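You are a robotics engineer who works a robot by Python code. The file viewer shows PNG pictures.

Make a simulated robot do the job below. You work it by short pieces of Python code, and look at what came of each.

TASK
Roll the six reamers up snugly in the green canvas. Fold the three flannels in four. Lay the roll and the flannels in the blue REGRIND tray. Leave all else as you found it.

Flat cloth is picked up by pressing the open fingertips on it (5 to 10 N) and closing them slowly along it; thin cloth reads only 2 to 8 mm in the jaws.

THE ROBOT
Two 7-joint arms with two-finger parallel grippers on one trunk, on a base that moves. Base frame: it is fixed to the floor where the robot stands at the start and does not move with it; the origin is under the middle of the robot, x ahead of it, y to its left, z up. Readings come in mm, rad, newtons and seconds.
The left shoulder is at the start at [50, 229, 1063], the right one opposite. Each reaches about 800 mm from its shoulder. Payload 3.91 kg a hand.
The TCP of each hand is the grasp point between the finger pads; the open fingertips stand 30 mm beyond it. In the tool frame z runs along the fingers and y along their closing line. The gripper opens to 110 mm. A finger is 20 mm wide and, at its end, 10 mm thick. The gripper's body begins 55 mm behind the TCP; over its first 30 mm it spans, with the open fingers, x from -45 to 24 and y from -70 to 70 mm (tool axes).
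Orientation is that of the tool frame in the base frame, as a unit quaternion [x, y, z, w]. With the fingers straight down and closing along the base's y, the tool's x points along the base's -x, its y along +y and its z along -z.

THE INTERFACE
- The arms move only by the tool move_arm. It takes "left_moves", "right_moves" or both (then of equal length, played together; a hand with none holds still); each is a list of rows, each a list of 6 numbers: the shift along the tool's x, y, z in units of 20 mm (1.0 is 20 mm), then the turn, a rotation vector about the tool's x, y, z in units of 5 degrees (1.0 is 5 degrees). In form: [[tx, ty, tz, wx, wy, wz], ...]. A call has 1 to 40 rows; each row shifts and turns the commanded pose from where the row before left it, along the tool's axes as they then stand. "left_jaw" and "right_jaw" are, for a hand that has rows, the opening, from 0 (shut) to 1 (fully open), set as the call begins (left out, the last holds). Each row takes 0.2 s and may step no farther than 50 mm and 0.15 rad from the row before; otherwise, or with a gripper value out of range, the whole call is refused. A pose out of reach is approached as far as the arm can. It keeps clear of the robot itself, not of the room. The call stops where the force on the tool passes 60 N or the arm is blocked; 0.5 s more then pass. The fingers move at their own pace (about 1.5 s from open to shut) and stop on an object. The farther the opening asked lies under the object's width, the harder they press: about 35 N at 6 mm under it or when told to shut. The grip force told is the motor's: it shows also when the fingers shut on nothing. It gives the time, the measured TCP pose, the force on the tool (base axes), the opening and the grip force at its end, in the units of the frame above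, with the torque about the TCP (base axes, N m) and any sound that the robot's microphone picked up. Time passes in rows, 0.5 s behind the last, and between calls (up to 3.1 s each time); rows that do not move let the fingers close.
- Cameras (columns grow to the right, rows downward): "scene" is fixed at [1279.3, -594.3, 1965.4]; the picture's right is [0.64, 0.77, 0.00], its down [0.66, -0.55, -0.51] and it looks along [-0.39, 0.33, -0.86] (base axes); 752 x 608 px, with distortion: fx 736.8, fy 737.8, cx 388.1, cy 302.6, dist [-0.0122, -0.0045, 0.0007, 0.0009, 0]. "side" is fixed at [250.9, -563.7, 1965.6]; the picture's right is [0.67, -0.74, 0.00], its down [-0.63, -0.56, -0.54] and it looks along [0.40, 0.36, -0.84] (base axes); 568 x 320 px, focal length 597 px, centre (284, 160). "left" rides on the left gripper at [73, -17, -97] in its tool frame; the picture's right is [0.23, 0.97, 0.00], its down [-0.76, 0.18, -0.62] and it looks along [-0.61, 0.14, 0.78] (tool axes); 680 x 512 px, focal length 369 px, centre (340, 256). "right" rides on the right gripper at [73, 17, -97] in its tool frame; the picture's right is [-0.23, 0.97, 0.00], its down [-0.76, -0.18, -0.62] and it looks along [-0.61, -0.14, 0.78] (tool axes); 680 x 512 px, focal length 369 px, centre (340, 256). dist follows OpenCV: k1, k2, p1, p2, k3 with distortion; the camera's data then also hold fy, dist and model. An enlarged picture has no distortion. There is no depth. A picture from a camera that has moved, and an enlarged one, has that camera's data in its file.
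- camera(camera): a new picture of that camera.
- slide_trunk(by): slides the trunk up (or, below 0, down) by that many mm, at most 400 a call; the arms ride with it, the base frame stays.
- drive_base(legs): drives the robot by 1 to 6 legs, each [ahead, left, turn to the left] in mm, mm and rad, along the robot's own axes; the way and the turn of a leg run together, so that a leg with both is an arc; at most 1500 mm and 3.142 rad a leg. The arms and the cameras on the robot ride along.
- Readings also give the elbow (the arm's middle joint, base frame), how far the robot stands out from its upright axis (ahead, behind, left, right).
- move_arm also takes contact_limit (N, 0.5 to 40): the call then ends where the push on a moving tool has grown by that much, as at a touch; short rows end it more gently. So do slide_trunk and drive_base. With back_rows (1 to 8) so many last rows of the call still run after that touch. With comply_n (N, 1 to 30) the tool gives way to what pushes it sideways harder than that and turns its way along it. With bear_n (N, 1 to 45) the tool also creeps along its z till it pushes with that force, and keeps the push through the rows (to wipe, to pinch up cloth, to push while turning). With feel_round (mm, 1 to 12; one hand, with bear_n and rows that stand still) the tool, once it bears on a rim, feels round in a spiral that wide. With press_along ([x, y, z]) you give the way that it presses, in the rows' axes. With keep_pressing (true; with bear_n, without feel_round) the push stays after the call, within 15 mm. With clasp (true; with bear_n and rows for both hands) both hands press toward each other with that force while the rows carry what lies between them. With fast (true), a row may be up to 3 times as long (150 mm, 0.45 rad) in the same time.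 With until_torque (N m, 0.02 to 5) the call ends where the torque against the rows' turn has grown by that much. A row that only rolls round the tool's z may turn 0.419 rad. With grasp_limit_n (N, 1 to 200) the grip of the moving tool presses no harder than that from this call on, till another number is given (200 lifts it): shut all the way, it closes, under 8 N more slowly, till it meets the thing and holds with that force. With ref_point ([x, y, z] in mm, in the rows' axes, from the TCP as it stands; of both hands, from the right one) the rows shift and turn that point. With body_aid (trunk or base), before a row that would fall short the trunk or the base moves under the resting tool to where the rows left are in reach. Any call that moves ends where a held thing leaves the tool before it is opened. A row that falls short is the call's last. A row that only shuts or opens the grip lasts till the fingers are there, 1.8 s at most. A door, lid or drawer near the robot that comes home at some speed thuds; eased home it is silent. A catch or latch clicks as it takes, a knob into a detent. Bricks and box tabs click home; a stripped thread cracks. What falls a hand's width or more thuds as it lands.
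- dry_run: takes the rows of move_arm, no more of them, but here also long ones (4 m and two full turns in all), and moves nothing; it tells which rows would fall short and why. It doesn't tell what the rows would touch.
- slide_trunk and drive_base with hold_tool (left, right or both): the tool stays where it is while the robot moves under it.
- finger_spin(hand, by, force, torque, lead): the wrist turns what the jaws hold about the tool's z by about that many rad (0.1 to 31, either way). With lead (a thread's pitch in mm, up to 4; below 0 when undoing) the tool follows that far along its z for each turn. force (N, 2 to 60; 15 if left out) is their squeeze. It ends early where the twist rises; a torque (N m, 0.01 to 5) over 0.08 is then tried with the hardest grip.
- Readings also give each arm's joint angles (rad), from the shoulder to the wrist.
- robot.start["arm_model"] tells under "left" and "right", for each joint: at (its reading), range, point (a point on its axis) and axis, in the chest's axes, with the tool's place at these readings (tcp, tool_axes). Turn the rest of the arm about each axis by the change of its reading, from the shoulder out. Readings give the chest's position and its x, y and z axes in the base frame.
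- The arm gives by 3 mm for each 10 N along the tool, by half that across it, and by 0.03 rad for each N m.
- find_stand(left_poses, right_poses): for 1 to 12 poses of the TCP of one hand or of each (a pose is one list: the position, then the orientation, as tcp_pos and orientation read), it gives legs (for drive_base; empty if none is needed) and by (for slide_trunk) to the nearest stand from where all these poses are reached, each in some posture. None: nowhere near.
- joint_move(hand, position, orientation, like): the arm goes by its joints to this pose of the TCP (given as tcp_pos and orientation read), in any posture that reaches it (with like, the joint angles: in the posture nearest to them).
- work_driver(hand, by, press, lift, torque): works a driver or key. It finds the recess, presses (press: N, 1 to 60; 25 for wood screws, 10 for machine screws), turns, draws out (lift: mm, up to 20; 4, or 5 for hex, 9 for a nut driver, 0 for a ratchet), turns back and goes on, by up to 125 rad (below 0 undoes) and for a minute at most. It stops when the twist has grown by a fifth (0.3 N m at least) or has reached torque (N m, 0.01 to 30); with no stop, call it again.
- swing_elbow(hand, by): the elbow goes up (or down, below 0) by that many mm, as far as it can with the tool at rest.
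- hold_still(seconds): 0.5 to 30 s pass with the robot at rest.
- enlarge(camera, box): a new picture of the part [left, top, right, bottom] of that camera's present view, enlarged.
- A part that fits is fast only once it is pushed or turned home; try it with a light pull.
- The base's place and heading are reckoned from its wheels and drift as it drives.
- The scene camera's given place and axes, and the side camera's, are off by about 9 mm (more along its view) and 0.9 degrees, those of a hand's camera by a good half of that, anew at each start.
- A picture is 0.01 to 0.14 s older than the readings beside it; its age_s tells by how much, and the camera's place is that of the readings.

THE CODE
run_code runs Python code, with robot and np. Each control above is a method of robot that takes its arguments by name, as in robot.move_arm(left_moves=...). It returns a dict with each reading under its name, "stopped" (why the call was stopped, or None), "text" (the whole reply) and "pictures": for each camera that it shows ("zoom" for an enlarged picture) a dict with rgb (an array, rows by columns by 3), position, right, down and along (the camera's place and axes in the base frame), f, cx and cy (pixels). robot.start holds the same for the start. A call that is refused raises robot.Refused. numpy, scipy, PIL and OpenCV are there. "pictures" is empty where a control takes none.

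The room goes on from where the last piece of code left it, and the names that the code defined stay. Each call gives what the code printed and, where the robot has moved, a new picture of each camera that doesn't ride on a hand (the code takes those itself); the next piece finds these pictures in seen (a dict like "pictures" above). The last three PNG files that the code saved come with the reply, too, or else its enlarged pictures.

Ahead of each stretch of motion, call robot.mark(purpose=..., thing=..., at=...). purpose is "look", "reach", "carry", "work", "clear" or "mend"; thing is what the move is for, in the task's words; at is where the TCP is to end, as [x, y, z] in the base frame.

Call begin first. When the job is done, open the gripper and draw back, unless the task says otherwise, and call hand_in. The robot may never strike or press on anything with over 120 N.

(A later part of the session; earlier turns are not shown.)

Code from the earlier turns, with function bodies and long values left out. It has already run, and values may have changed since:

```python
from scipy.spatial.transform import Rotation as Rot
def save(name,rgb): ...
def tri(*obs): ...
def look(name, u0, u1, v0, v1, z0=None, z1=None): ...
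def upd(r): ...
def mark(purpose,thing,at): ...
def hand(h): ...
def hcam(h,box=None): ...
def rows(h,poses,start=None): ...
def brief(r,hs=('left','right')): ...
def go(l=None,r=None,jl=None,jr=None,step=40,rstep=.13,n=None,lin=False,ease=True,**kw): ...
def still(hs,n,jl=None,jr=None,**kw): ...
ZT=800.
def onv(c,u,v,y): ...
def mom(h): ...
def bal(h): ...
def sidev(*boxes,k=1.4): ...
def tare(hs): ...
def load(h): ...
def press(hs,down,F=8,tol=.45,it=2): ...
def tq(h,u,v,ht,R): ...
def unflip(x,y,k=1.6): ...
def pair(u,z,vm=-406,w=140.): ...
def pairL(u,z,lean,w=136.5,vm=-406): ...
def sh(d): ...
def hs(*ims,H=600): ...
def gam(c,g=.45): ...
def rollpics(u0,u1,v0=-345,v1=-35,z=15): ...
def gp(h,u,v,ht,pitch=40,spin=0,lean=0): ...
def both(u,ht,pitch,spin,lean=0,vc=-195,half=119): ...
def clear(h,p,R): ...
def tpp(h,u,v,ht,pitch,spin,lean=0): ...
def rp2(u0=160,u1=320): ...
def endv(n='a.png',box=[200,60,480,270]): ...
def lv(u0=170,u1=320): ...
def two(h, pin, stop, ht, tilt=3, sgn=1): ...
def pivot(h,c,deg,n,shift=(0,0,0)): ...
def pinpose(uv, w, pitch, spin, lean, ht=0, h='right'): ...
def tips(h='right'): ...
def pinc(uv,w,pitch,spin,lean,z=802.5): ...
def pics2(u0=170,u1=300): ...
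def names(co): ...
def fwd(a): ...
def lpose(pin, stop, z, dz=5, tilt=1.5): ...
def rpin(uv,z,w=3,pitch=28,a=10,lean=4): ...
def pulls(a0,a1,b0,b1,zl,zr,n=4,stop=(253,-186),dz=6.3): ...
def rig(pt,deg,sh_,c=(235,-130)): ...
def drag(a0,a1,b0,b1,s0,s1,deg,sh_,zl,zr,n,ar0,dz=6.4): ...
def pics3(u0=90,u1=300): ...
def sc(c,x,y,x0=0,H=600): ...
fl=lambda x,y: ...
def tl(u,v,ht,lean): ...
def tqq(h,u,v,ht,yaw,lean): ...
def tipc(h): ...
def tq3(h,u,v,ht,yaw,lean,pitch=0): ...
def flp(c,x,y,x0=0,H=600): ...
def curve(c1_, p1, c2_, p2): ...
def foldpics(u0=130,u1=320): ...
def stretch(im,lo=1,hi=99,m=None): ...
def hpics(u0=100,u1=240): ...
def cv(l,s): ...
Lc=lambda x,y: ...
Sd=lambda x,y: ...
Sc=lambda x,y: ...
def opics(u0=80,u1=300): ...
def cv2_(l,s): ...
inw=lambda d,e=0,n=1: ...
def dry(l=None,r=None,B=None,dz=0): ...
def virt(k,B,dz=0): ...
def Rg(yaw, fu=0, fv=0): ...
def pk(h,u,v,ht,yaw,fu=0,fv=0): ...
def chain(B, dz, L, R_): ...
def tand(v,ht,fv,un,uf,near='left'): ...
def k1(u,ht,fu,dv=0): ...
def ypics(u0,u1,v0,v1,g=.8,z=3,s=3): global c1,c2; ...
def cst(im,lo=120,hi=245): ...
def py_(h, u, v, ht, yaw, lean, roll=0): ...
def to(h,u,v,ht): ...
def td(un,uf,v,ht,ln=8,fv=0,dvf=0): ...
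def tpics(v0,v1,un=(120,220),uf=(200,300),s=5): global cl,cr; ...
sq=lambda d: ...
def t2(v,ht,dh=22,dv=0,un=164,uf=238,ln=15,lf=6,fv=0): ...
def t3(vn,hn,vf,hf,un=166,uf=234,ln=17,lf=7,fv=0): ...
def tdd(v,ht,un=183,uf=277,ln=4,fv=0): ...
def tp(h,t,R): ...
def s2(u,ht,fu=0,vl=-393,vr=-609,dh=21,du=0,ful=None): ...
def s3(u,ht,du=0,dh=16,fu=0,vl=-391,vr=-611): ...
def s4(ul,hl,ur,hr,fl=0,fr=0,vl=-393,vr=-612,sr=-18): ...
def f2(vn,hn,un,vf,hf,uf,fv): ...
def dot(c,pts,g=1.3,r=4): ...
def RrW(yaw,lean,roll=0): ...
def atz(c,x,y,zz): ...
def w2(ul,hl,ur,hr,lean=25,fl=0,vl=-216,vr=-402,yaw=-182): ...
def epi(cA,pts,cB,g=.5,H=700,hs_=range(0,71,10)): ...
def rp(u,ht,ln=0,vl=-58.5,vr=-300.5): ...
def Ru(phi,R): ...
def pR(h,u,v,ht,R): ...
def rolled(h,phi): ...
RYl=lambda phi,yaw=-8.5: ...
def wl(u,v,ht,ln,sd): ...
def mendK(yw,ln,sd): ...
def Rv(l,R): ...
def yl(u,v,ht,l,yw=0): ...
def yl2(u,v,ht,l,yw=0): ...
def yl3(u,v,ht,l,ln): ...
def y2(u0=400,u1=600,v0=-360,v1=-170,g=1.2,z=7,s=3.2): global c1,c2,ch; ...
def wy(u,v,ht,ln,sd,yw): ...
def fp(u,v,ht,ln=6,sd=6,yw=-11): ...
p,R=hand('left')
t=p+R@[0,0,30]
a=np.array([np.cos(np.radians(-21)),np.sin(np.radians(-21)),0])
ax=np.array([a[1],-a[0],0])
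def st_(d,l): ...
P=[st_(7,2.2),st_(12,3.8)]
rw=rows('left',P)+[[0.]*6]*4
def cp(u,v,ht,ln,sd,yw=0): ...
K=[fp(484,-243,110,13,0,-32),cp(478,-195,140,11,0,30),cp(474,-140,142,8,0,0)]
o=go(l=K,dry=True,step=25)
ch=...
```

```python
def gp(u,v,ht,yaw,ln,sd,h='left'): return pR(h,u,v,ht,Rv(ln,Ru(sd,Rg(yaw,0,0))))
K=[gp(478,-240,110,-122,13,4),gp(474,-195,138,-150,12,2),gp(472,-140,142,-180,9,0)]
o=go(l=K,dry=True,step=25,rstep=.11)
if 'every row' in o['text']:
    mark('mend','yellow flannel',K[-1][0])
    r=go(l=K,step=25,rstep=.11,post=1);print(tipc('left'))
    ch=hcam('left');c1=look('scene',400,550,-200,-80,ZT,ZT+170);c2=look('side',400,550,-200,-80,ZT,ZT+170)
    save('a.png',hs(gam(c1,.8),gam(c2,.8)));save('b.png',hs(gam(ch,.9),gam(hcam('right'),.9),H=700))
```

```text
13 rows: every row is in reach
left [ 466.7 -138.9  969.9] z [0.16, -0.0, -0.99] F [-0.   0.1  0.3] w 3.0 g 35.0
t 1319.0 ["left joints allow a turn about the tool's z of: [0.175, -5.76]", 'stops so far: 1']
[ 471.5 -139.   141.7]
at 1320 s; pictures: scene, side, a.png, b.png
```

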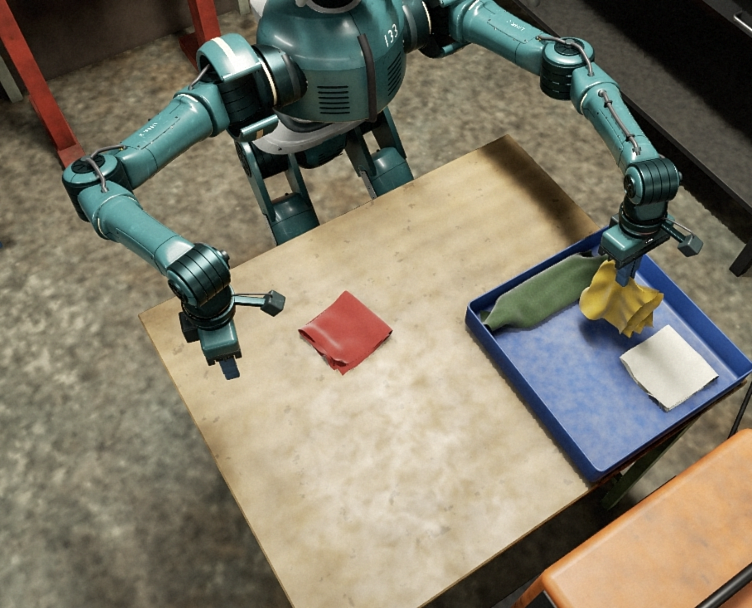

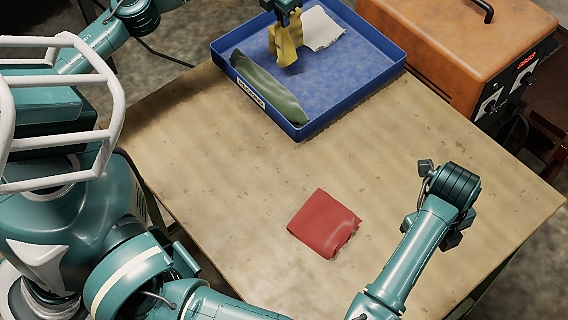

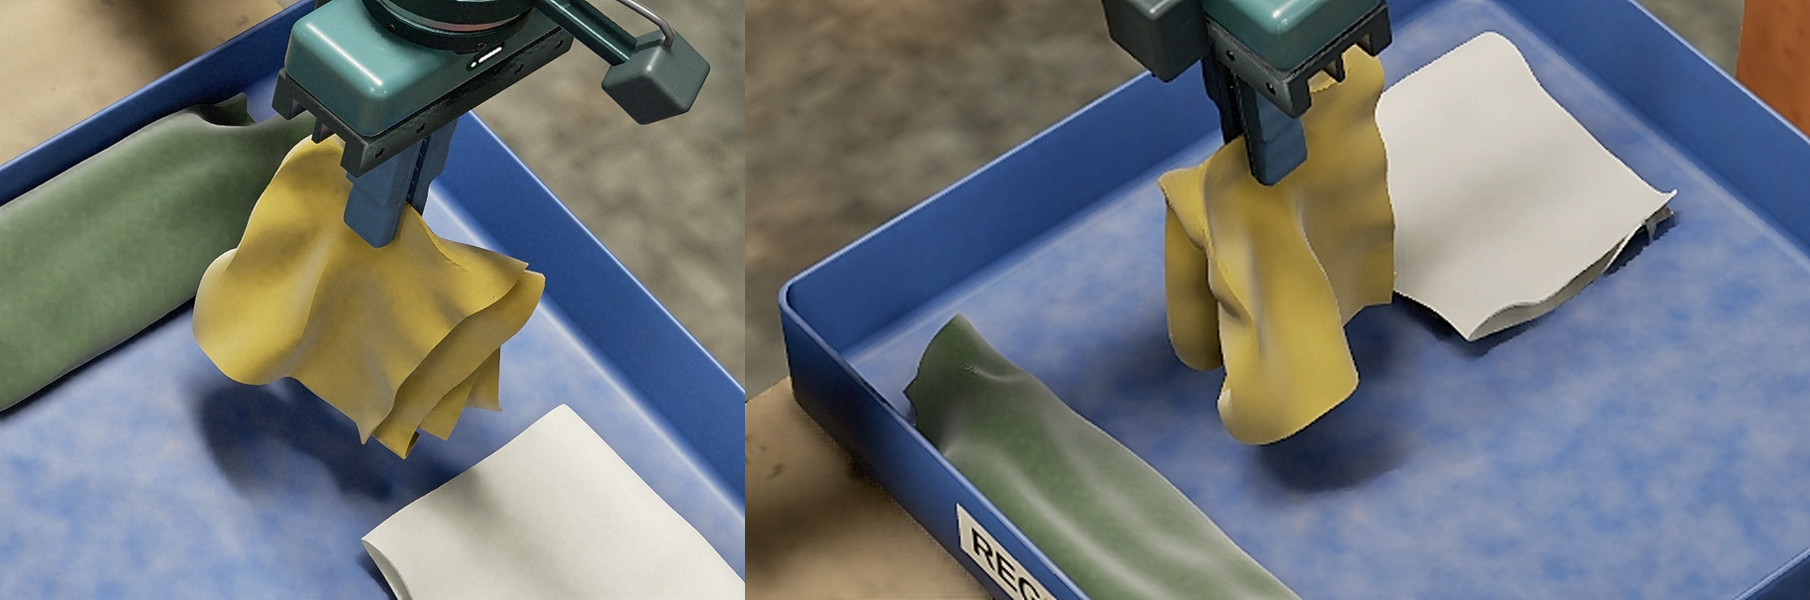

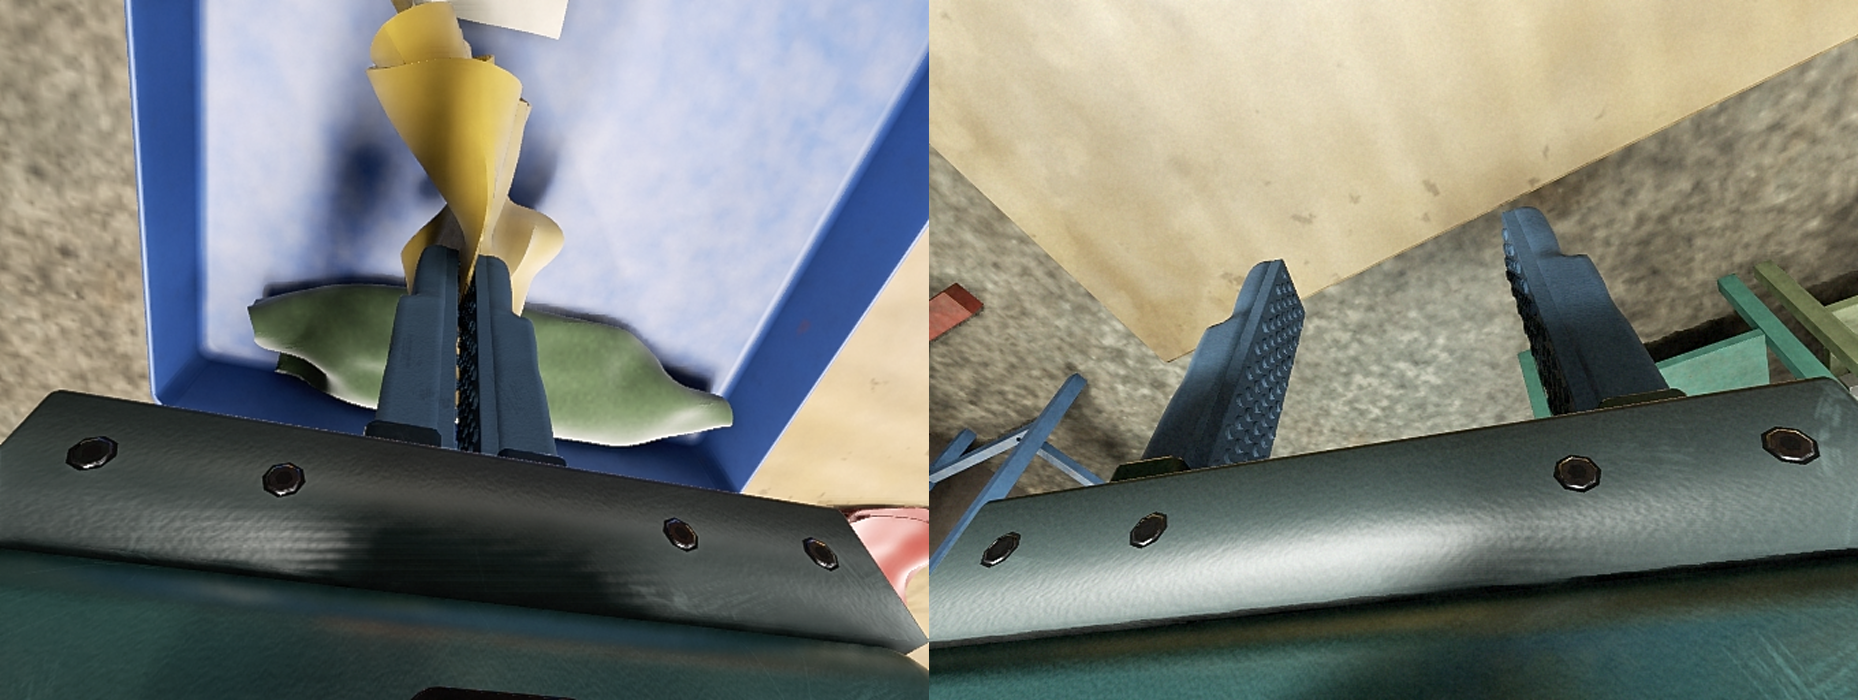

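```python
c1=look('scene',425,535,-180,-110,ZT+10,ZT+130);c2=look('side',425,535,-180,-110,ZT+10,ZT+130)
save('a.png',hs(gam(c1,.7),H=900));save('b.png',hs(gam(c2,.7),H=900))
```

```text
at 1320 s; pictures: a.png, b.png
```

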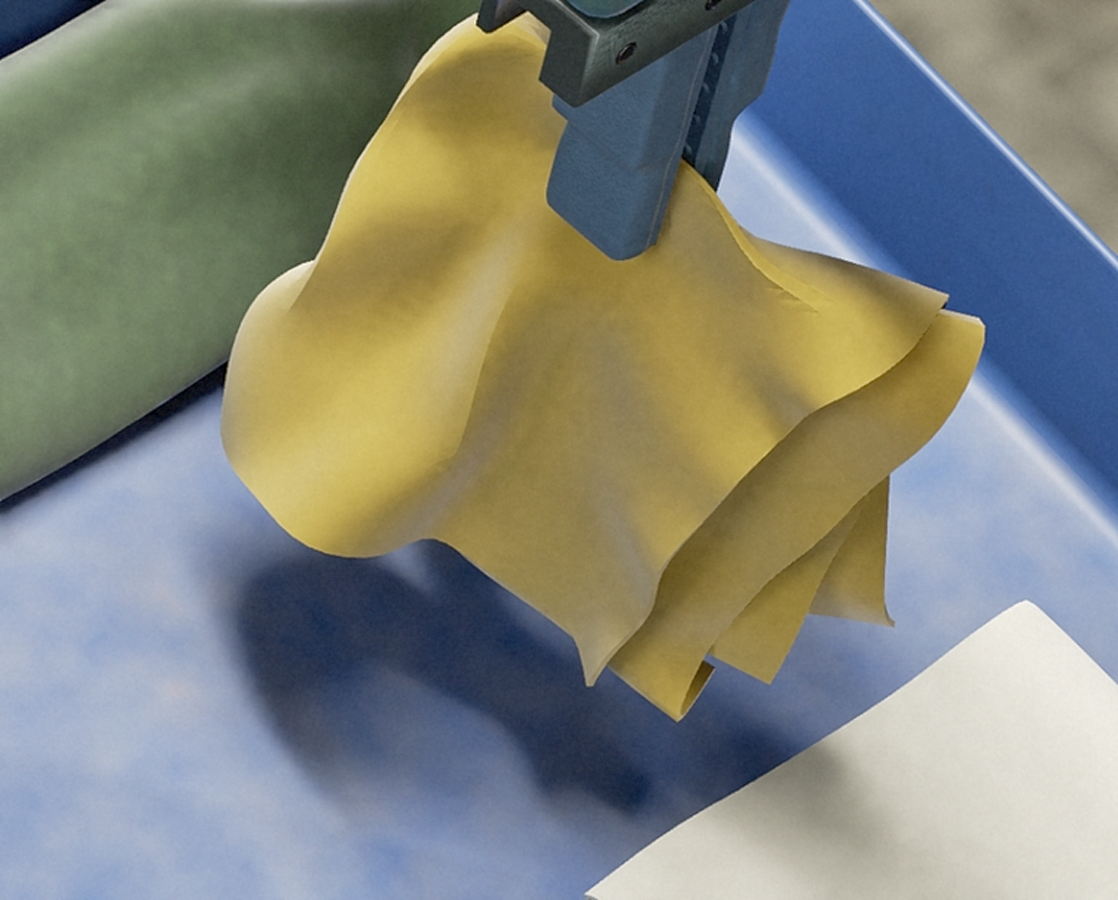

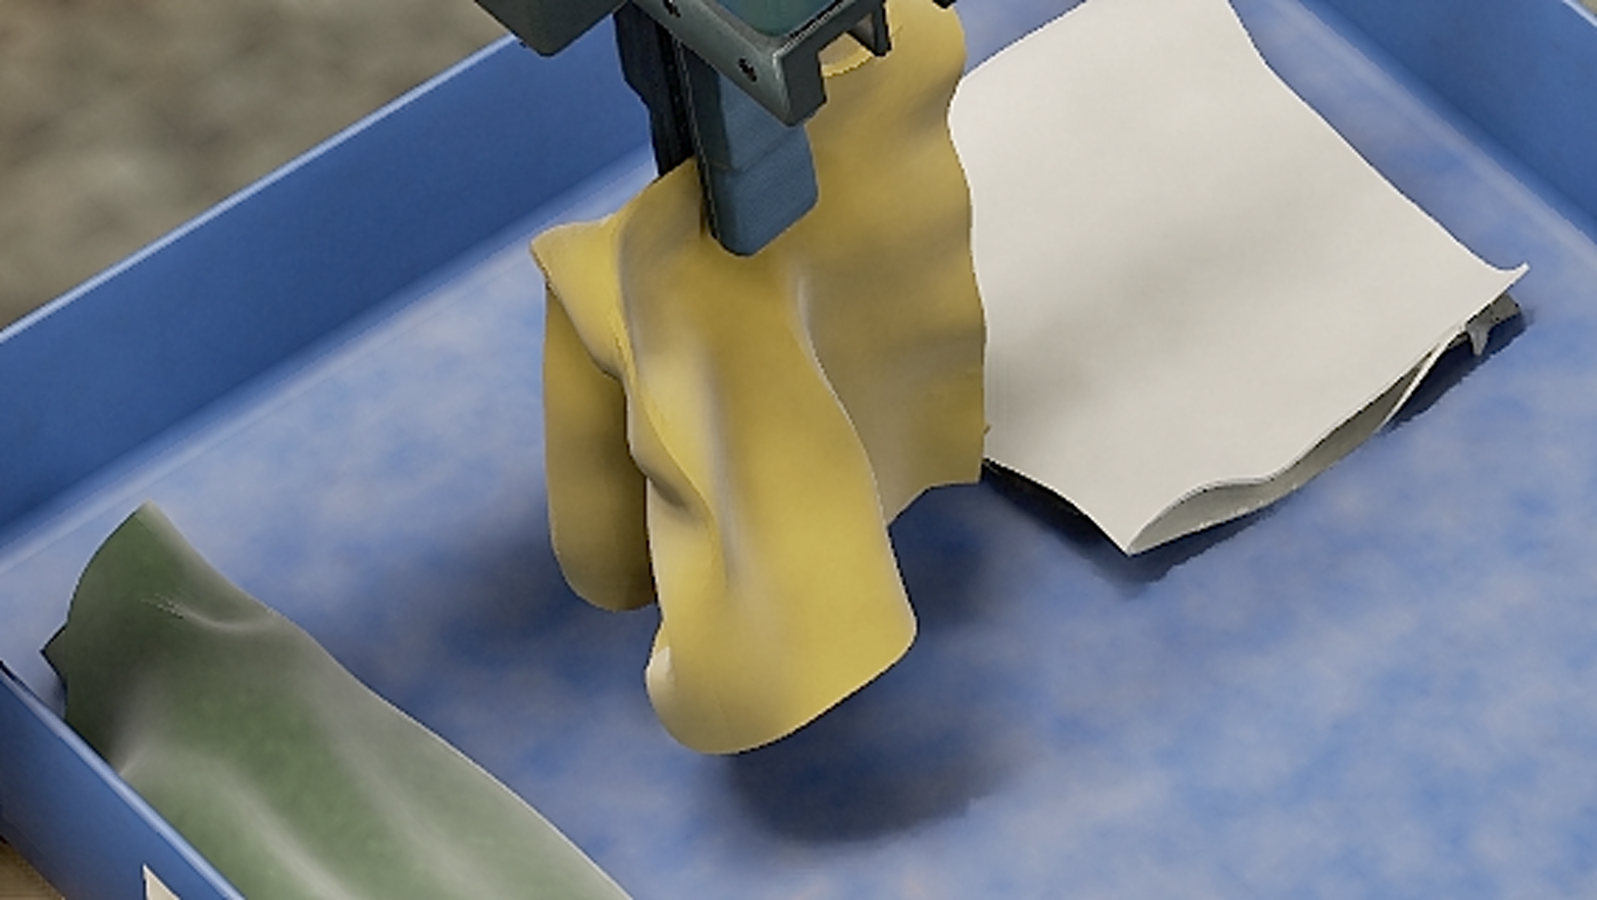

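```python
for n,a,b in(('L1 corner',(590,686),(980,483)),('bulge',(340,556),(915,640)),('tube',(225,440),(720,752)),('fold far',(984,322),(950,10)),('fold near',(480,15),(535,243))):
    p,e=tri(sc(c1,*a,0,900),sc(c2,*b,0,900));print(n,p-[0,0,ZT],e)
for n,a in(('L2',(678,720)),('L3',(768,683)),('L4',(893,625))):
    print(n,[ (z,atz(c1,*sc(c1,*a,0,900)[1:],ZT+z)[:2].round().tolist()) for z in(30,45,60)])
```

```text
L1 corner [ 516.2 -157.1   47.6] [0.4, 0.4]
bulge [ 472.1 -187.2   59.5] [0.6, 0.6]
tube [ 433.5 -176.1   42.4] [1.9, 1.9]
fold far [ 528.3 -122.3  153.3] [9.7, 9.7]
fold near [ 424.4 -137.   153.3] [4.8, 4.8]
L2 [(30, [527.0, -137.0]), (45, [530.0, -147.0]), (60, [534.0, -156.0])]
L3 [(30, [530.0, -117.0]), (45, [534.0, -126.0]), (60, [537.0, -136.0])]
L4 [(30, [533.0, -87.0]), (45, [537.0, -97.0]), (60, [541.0, -107.0])]
at 1320 s; pictures: none, as the robot has not moved
```

```python
K=[gp(471,-178,118,-178,10,0),gp(471,-152,84,-177,9,3),gp(471,-116,50,-176,8,9),gp(471,-88,25,-176,8,14),gp(471,-70,13,-176,8,16)]
o=go(l=K,dry=True,step=18)
if 'every row' in o['text']:
    mark('mend','yellow flannel',K[-1][0])
    r=go(l=K,step=18);print(tipc('left'))
    y2(390,580,-220,-20,z=8)
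```

```text
13 rows: every row is in reach
left [466.9 -61.8 843.5] z [0.13, -0.28, -0.95] F [0.1 0.2 0.9] w 3.0 g 34.7
t 1322.8 ["left joints allow a turn about the tool's z of: [0.0, -5.934]", 'stops so far: 1']
[470.9 -70.1  16.4]
at 1323 s; pictures: scene, side, a.png, b.png
```

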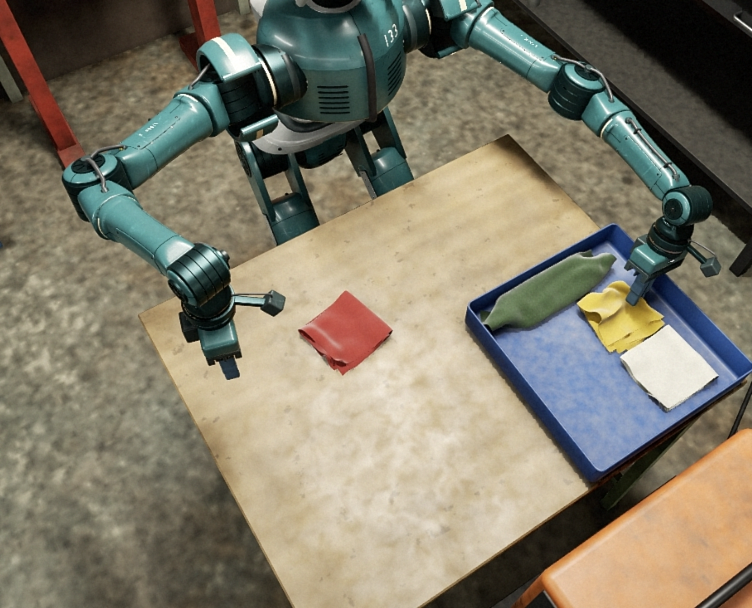

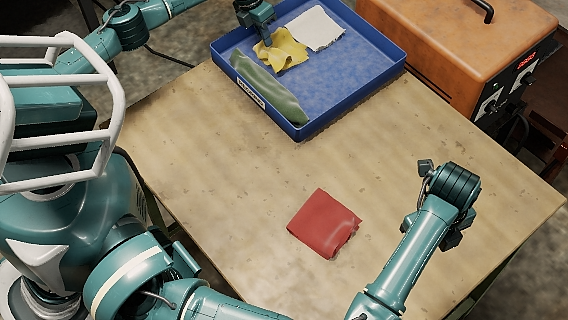

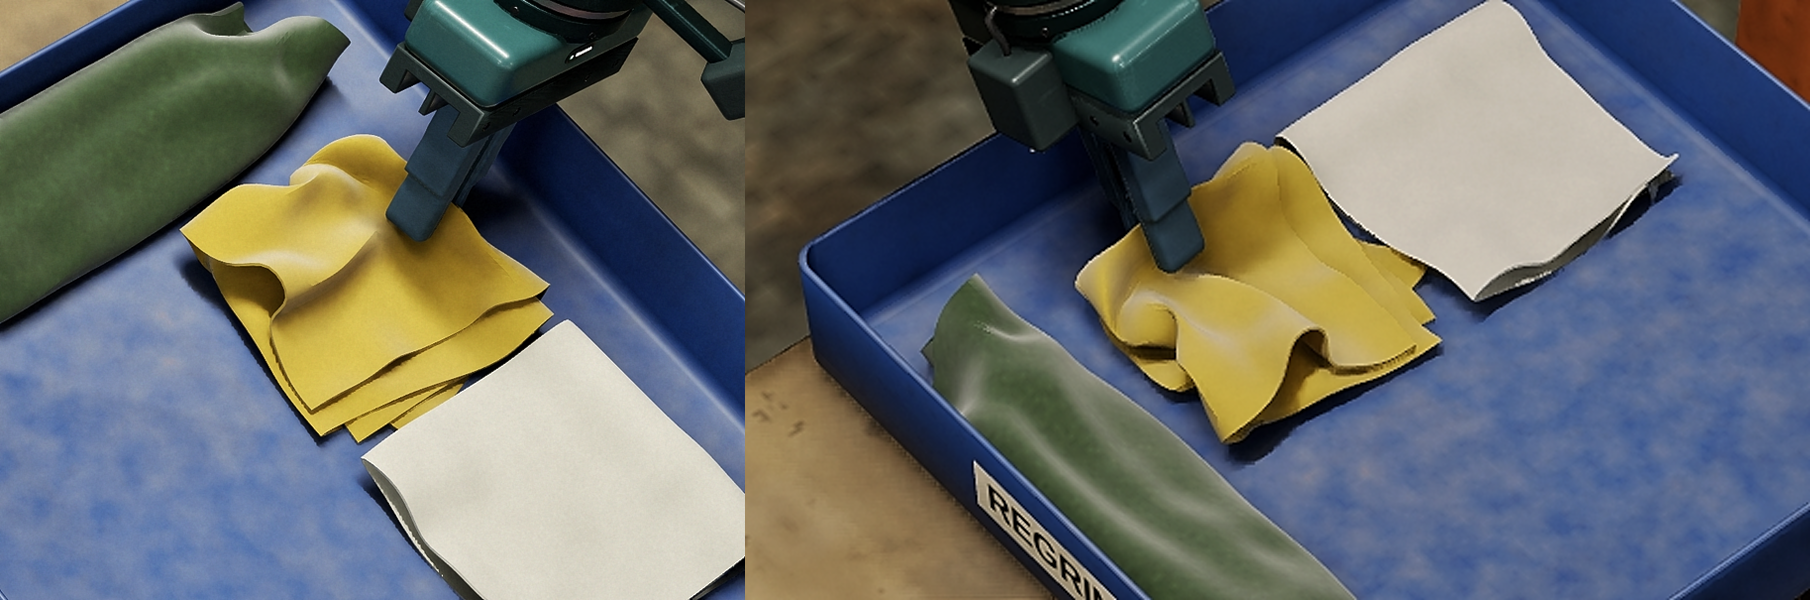

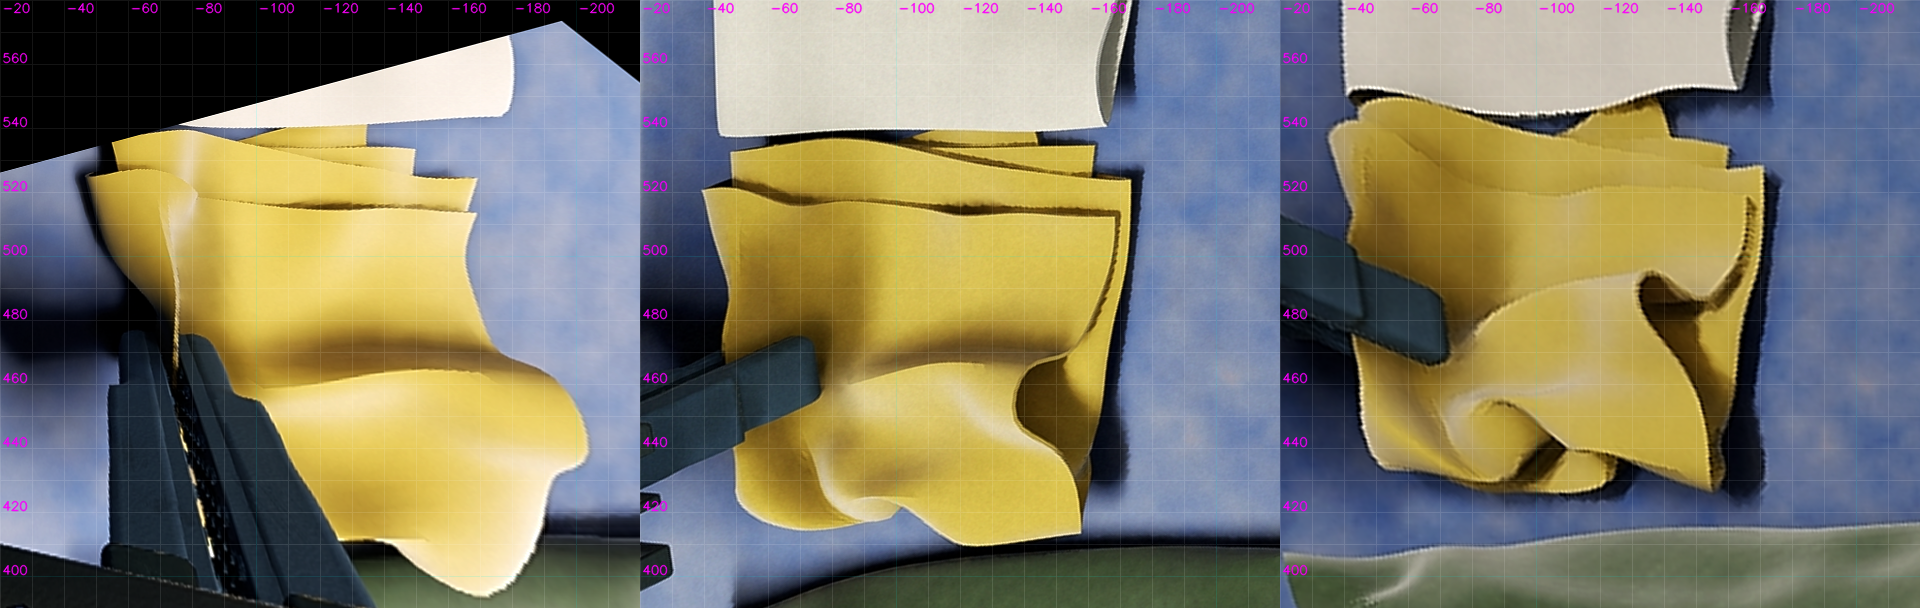

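```python
K=[gp(471,-68,17,-176,8,15),gp(471,-74,50,-176,9,10),gp(478,-135,62,-177,11,0)]
o=go(l=K,dry=True,step=18)
if 'every row' in o['text']:
    mark('mend','yellow flannel',K[-1][0])
    r=go(l=K,step=18,jl=28,pre=2);print(tipc('left'))
    y2(390,580,-220,-20,z=8)
```

```text
7 rows: every row is in reach
left [ 472.3 -134.9  892.2] z [0.19, -0.0, -0.98] F [0.1 0.6 0.7] w 28.2 g 0.0
t 1325.3 ["left joints allow a turn about the tool's z of: [0.175, -5.76]", 'stops so far: 1']
[ 478.  -135.    64.1]
at 1325 s; pictures: scene, side, a.png, b.png
```

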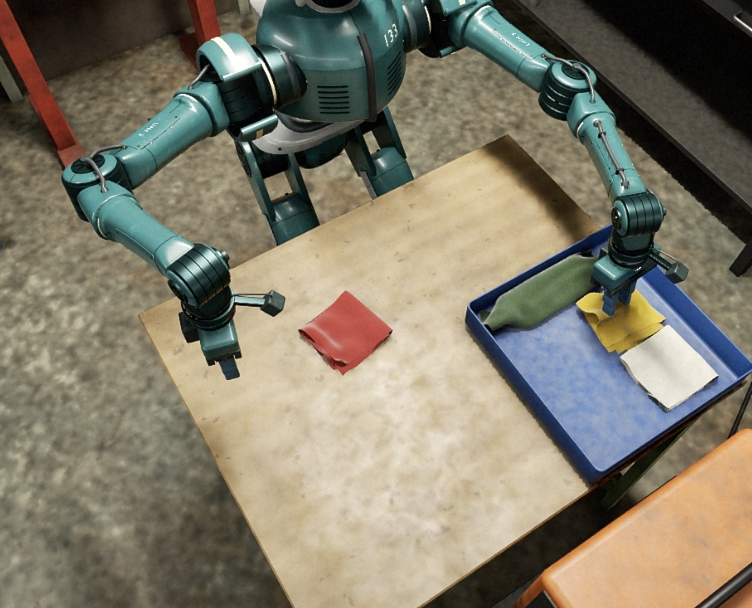

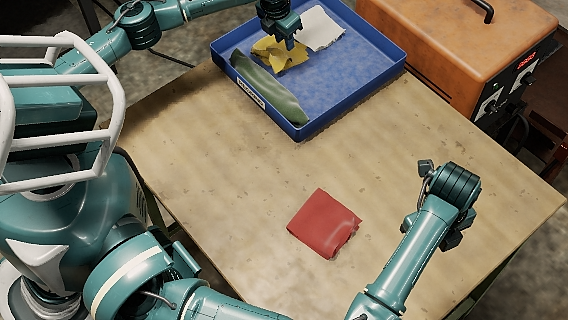

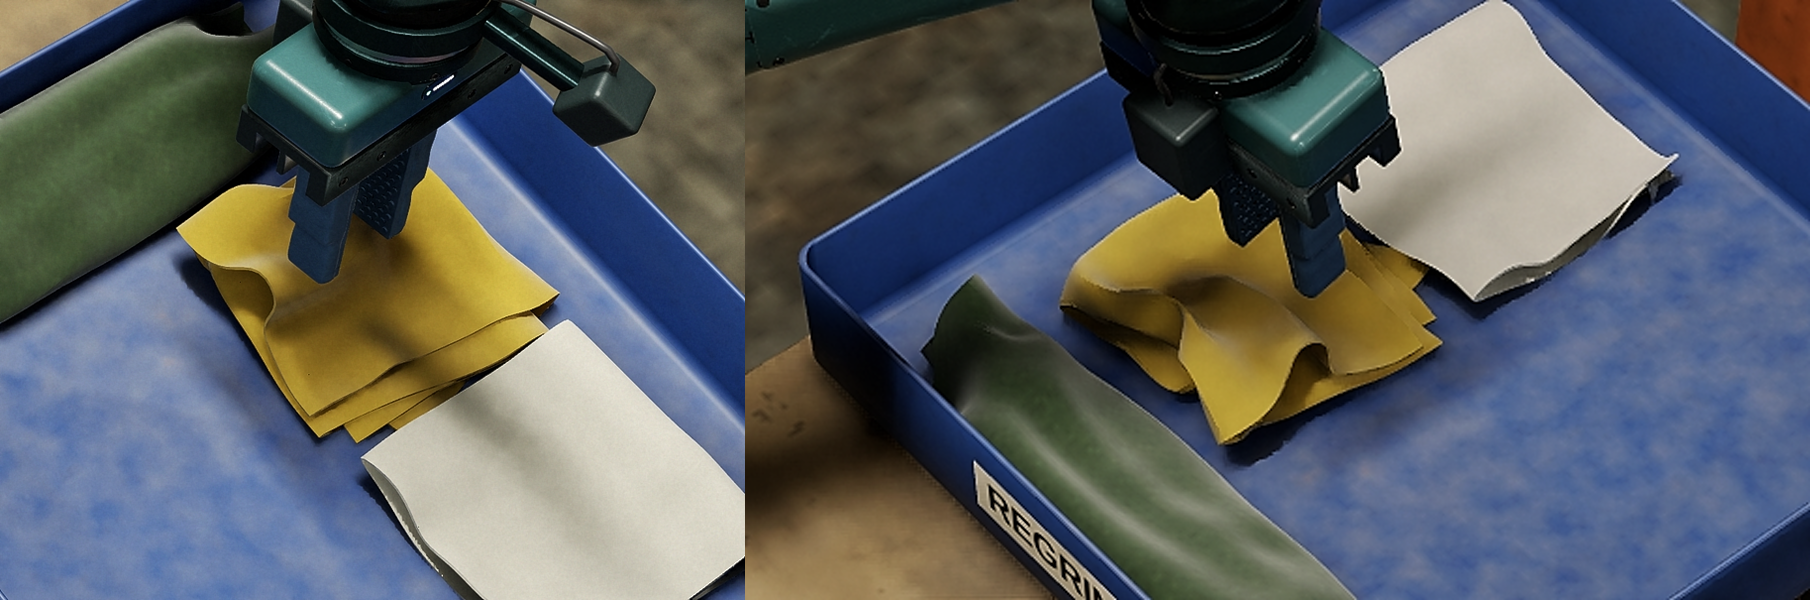

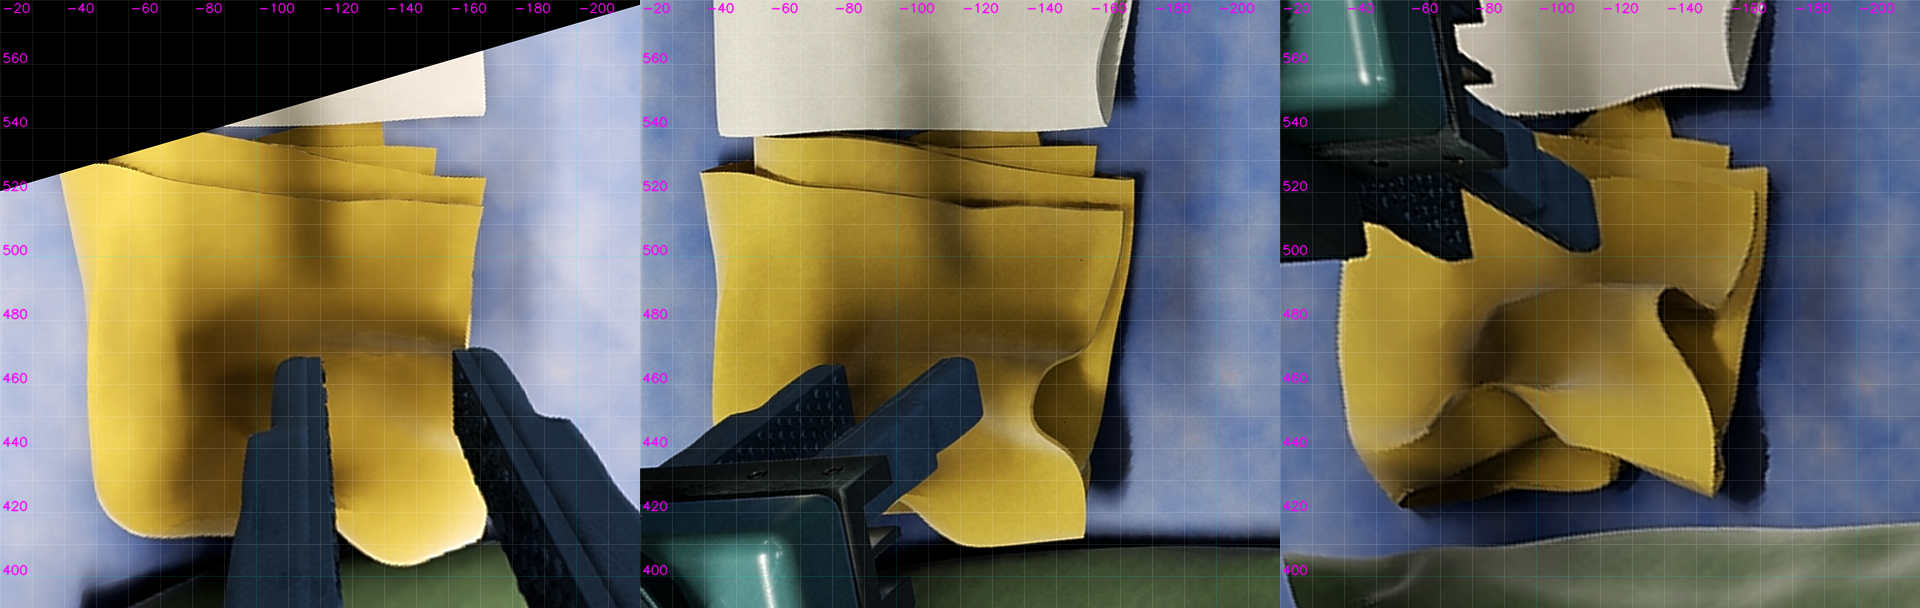

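```python
K=[gp(486,-160,40,-178,12,-4),gp(487,-161,8,-178,12,-5)]
o=go(l=K+[gp(487,-150,4,-178,12,-5)],dry=True,step=18)
if 'every row' in o['text']:
    mark('mend','yellow flannel',K[-1][0])
    tare(['left'])
    r=go(l=K,step=16,jl=25)
    r=still(['left'],5,bear_n=5)
    print(tipc('left'),load('left'))
    y2(390,580,-220,-20,z=8)
    z1=look('scene',440,530,-185,-120,ZT,ZT+30);save('c.png',hs(gam(z1,.7),gam(ch,.9),H=700))
```

```text
6 rows: every row is in reach
left [ 481.  -163.   838.7] z [0.21, 0.09, -0.97] F [-0.2  0.5  1.8] w 25.2 g 0.0
t 1326.7 ["left joints allow a turn about the tool's z of: [0.349, -5.76]", 'stops so far: 1']
left [ 481.5 -163.7  837.5] z [0.21, 0.09, -0.97] F [-0.4  1.3  4.7] w 25.2 g 0.6
t 1327.8 ["left joints allow a turn about the tool's z of: [0.349, -5.76]", 'stops so far: 1']
[ 487.9 -161.1    9.7] (np.float64(0.0146881015341543), np.float64(3.89378213488901))
at 1328 s; pictures: scene, side, a.png, b.png, c.png
```

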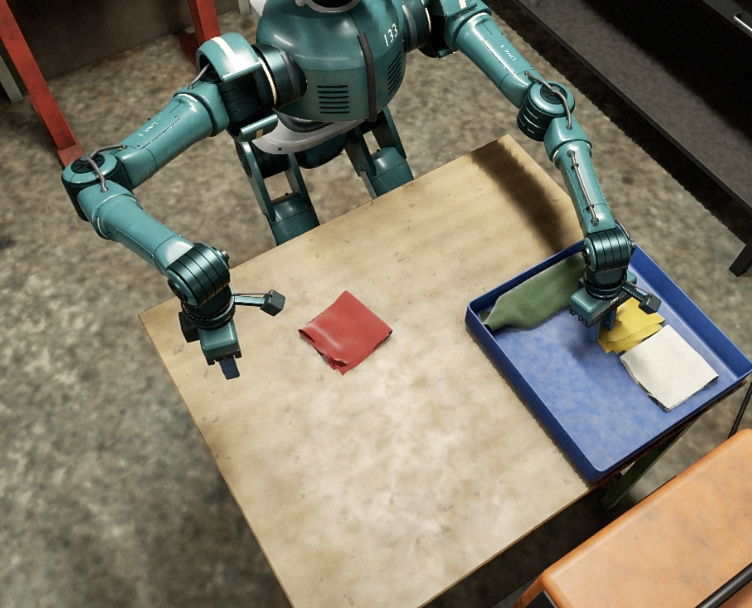

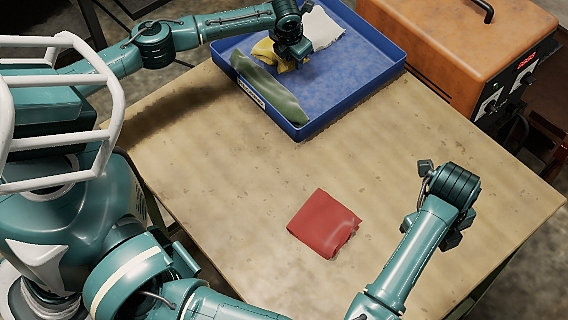

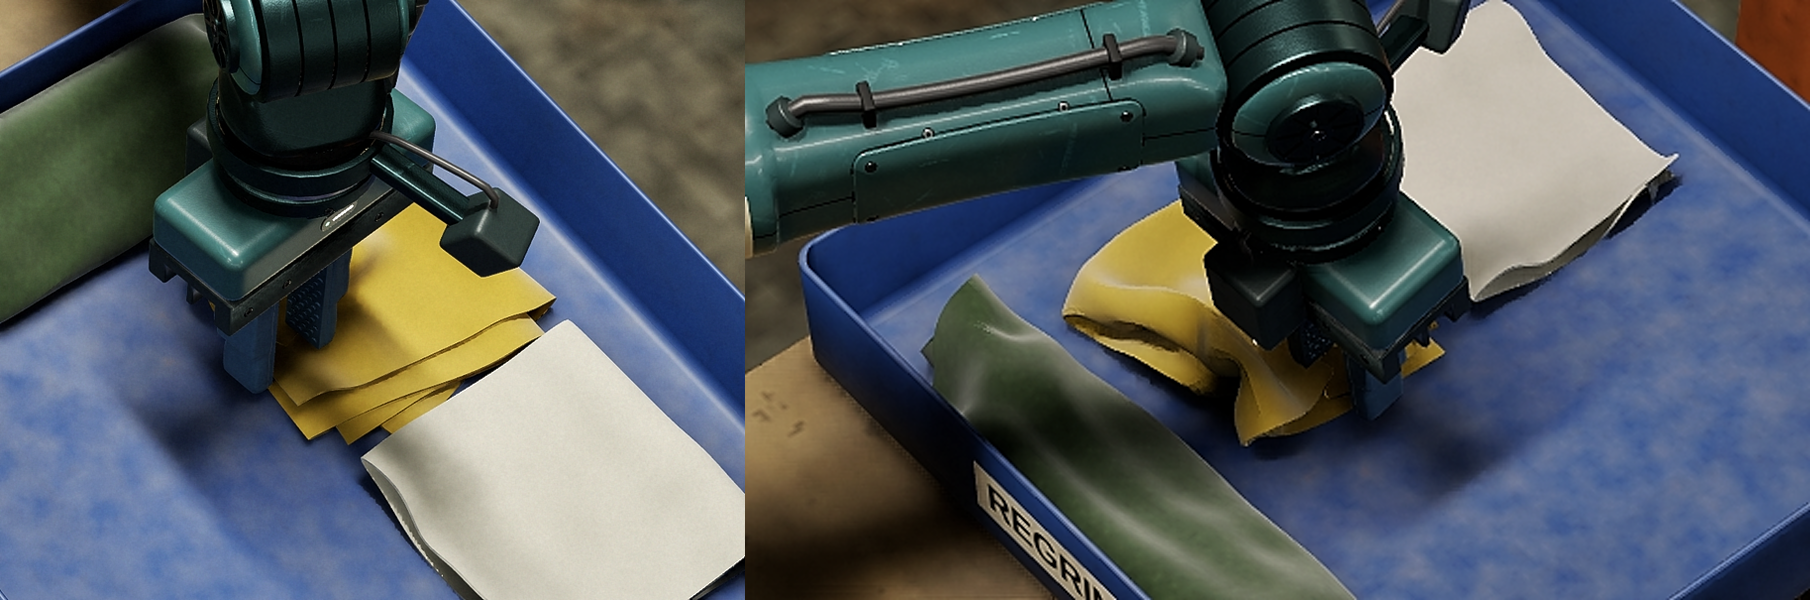

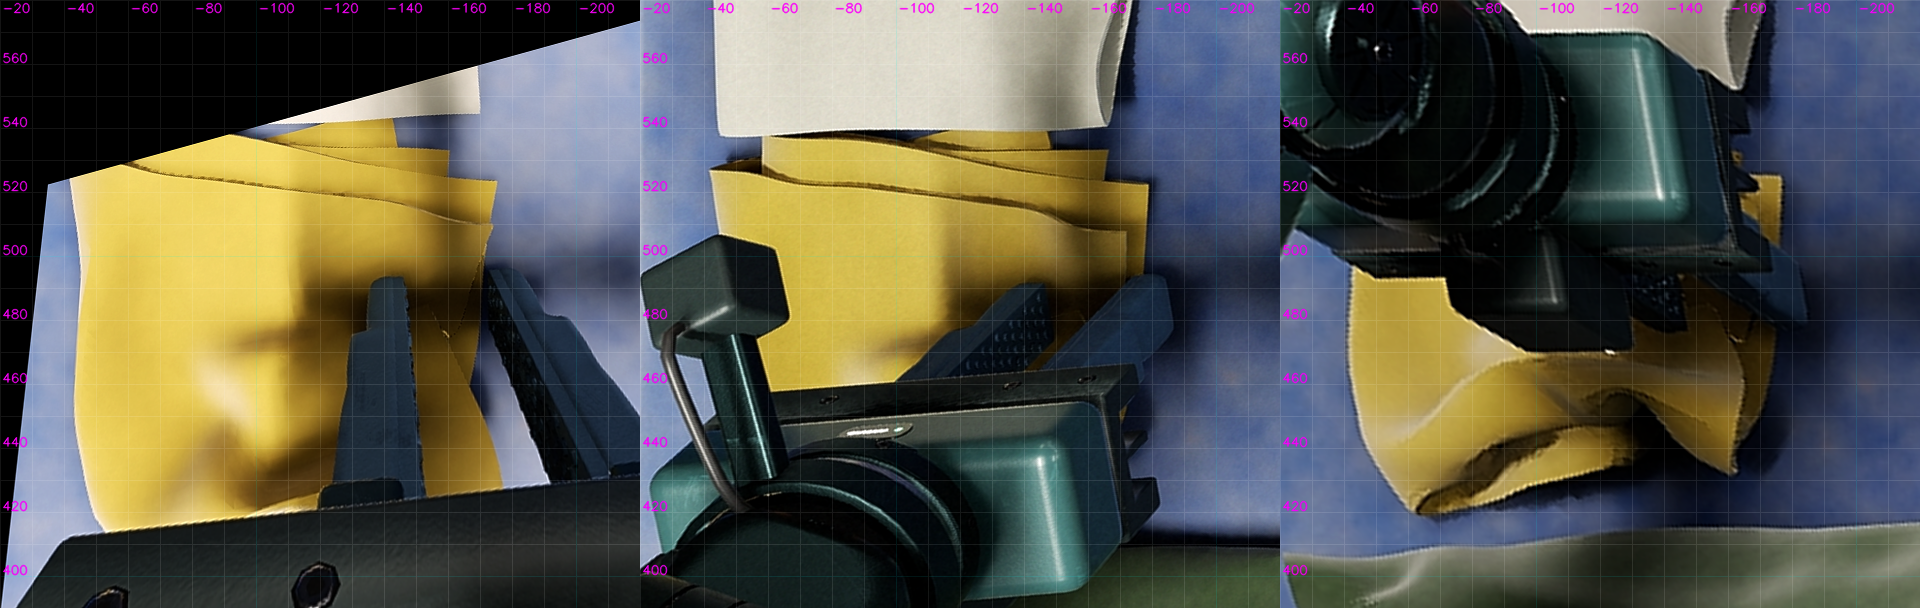

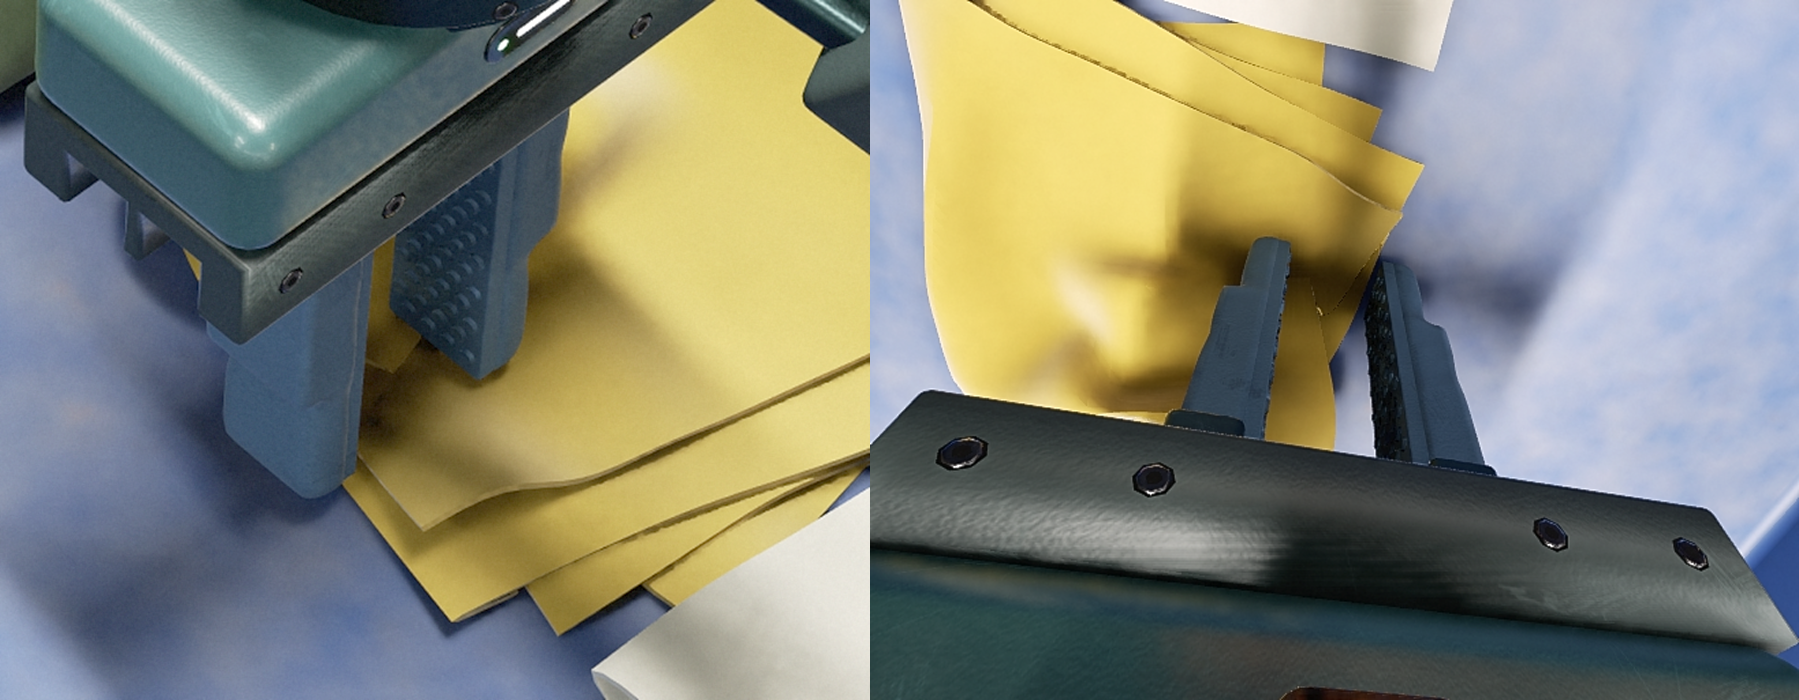

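```python
r=upd(robot.move_arm(left_moves=[[0,-.25,0,0,0,0],[0,-.1,0,0,0,0]]+[[0.]*6]*4,left_jaw=0,bear_n=5));brief(r,['left']);print(load('left'),tipc('left'))
y2(390,580,-220,-20,z=8)
z1=look('scene',440,530,-185,-120,ZT,ZT+30);save('c.png',hs(gam(z1,.7),gam(ch,.9),H=700))
```

```text
left [ 480.9 -157.8  838. ] z [0.21, 0.09, -0.97] F [ 0.4 -0.2  5.3] w 0.0 g 26.0
t 1329.2 ["left joints allow a turn about the tool's z of: [0.349, -5.76]", 'stops so far: 1']
(np.float64(0.05983328561832131), np.float64(4.416732325253955)) [ 487.3 -155.1   10.2]
at 1329 s; pictures: scene, side, a.png, b.png, c.png
```

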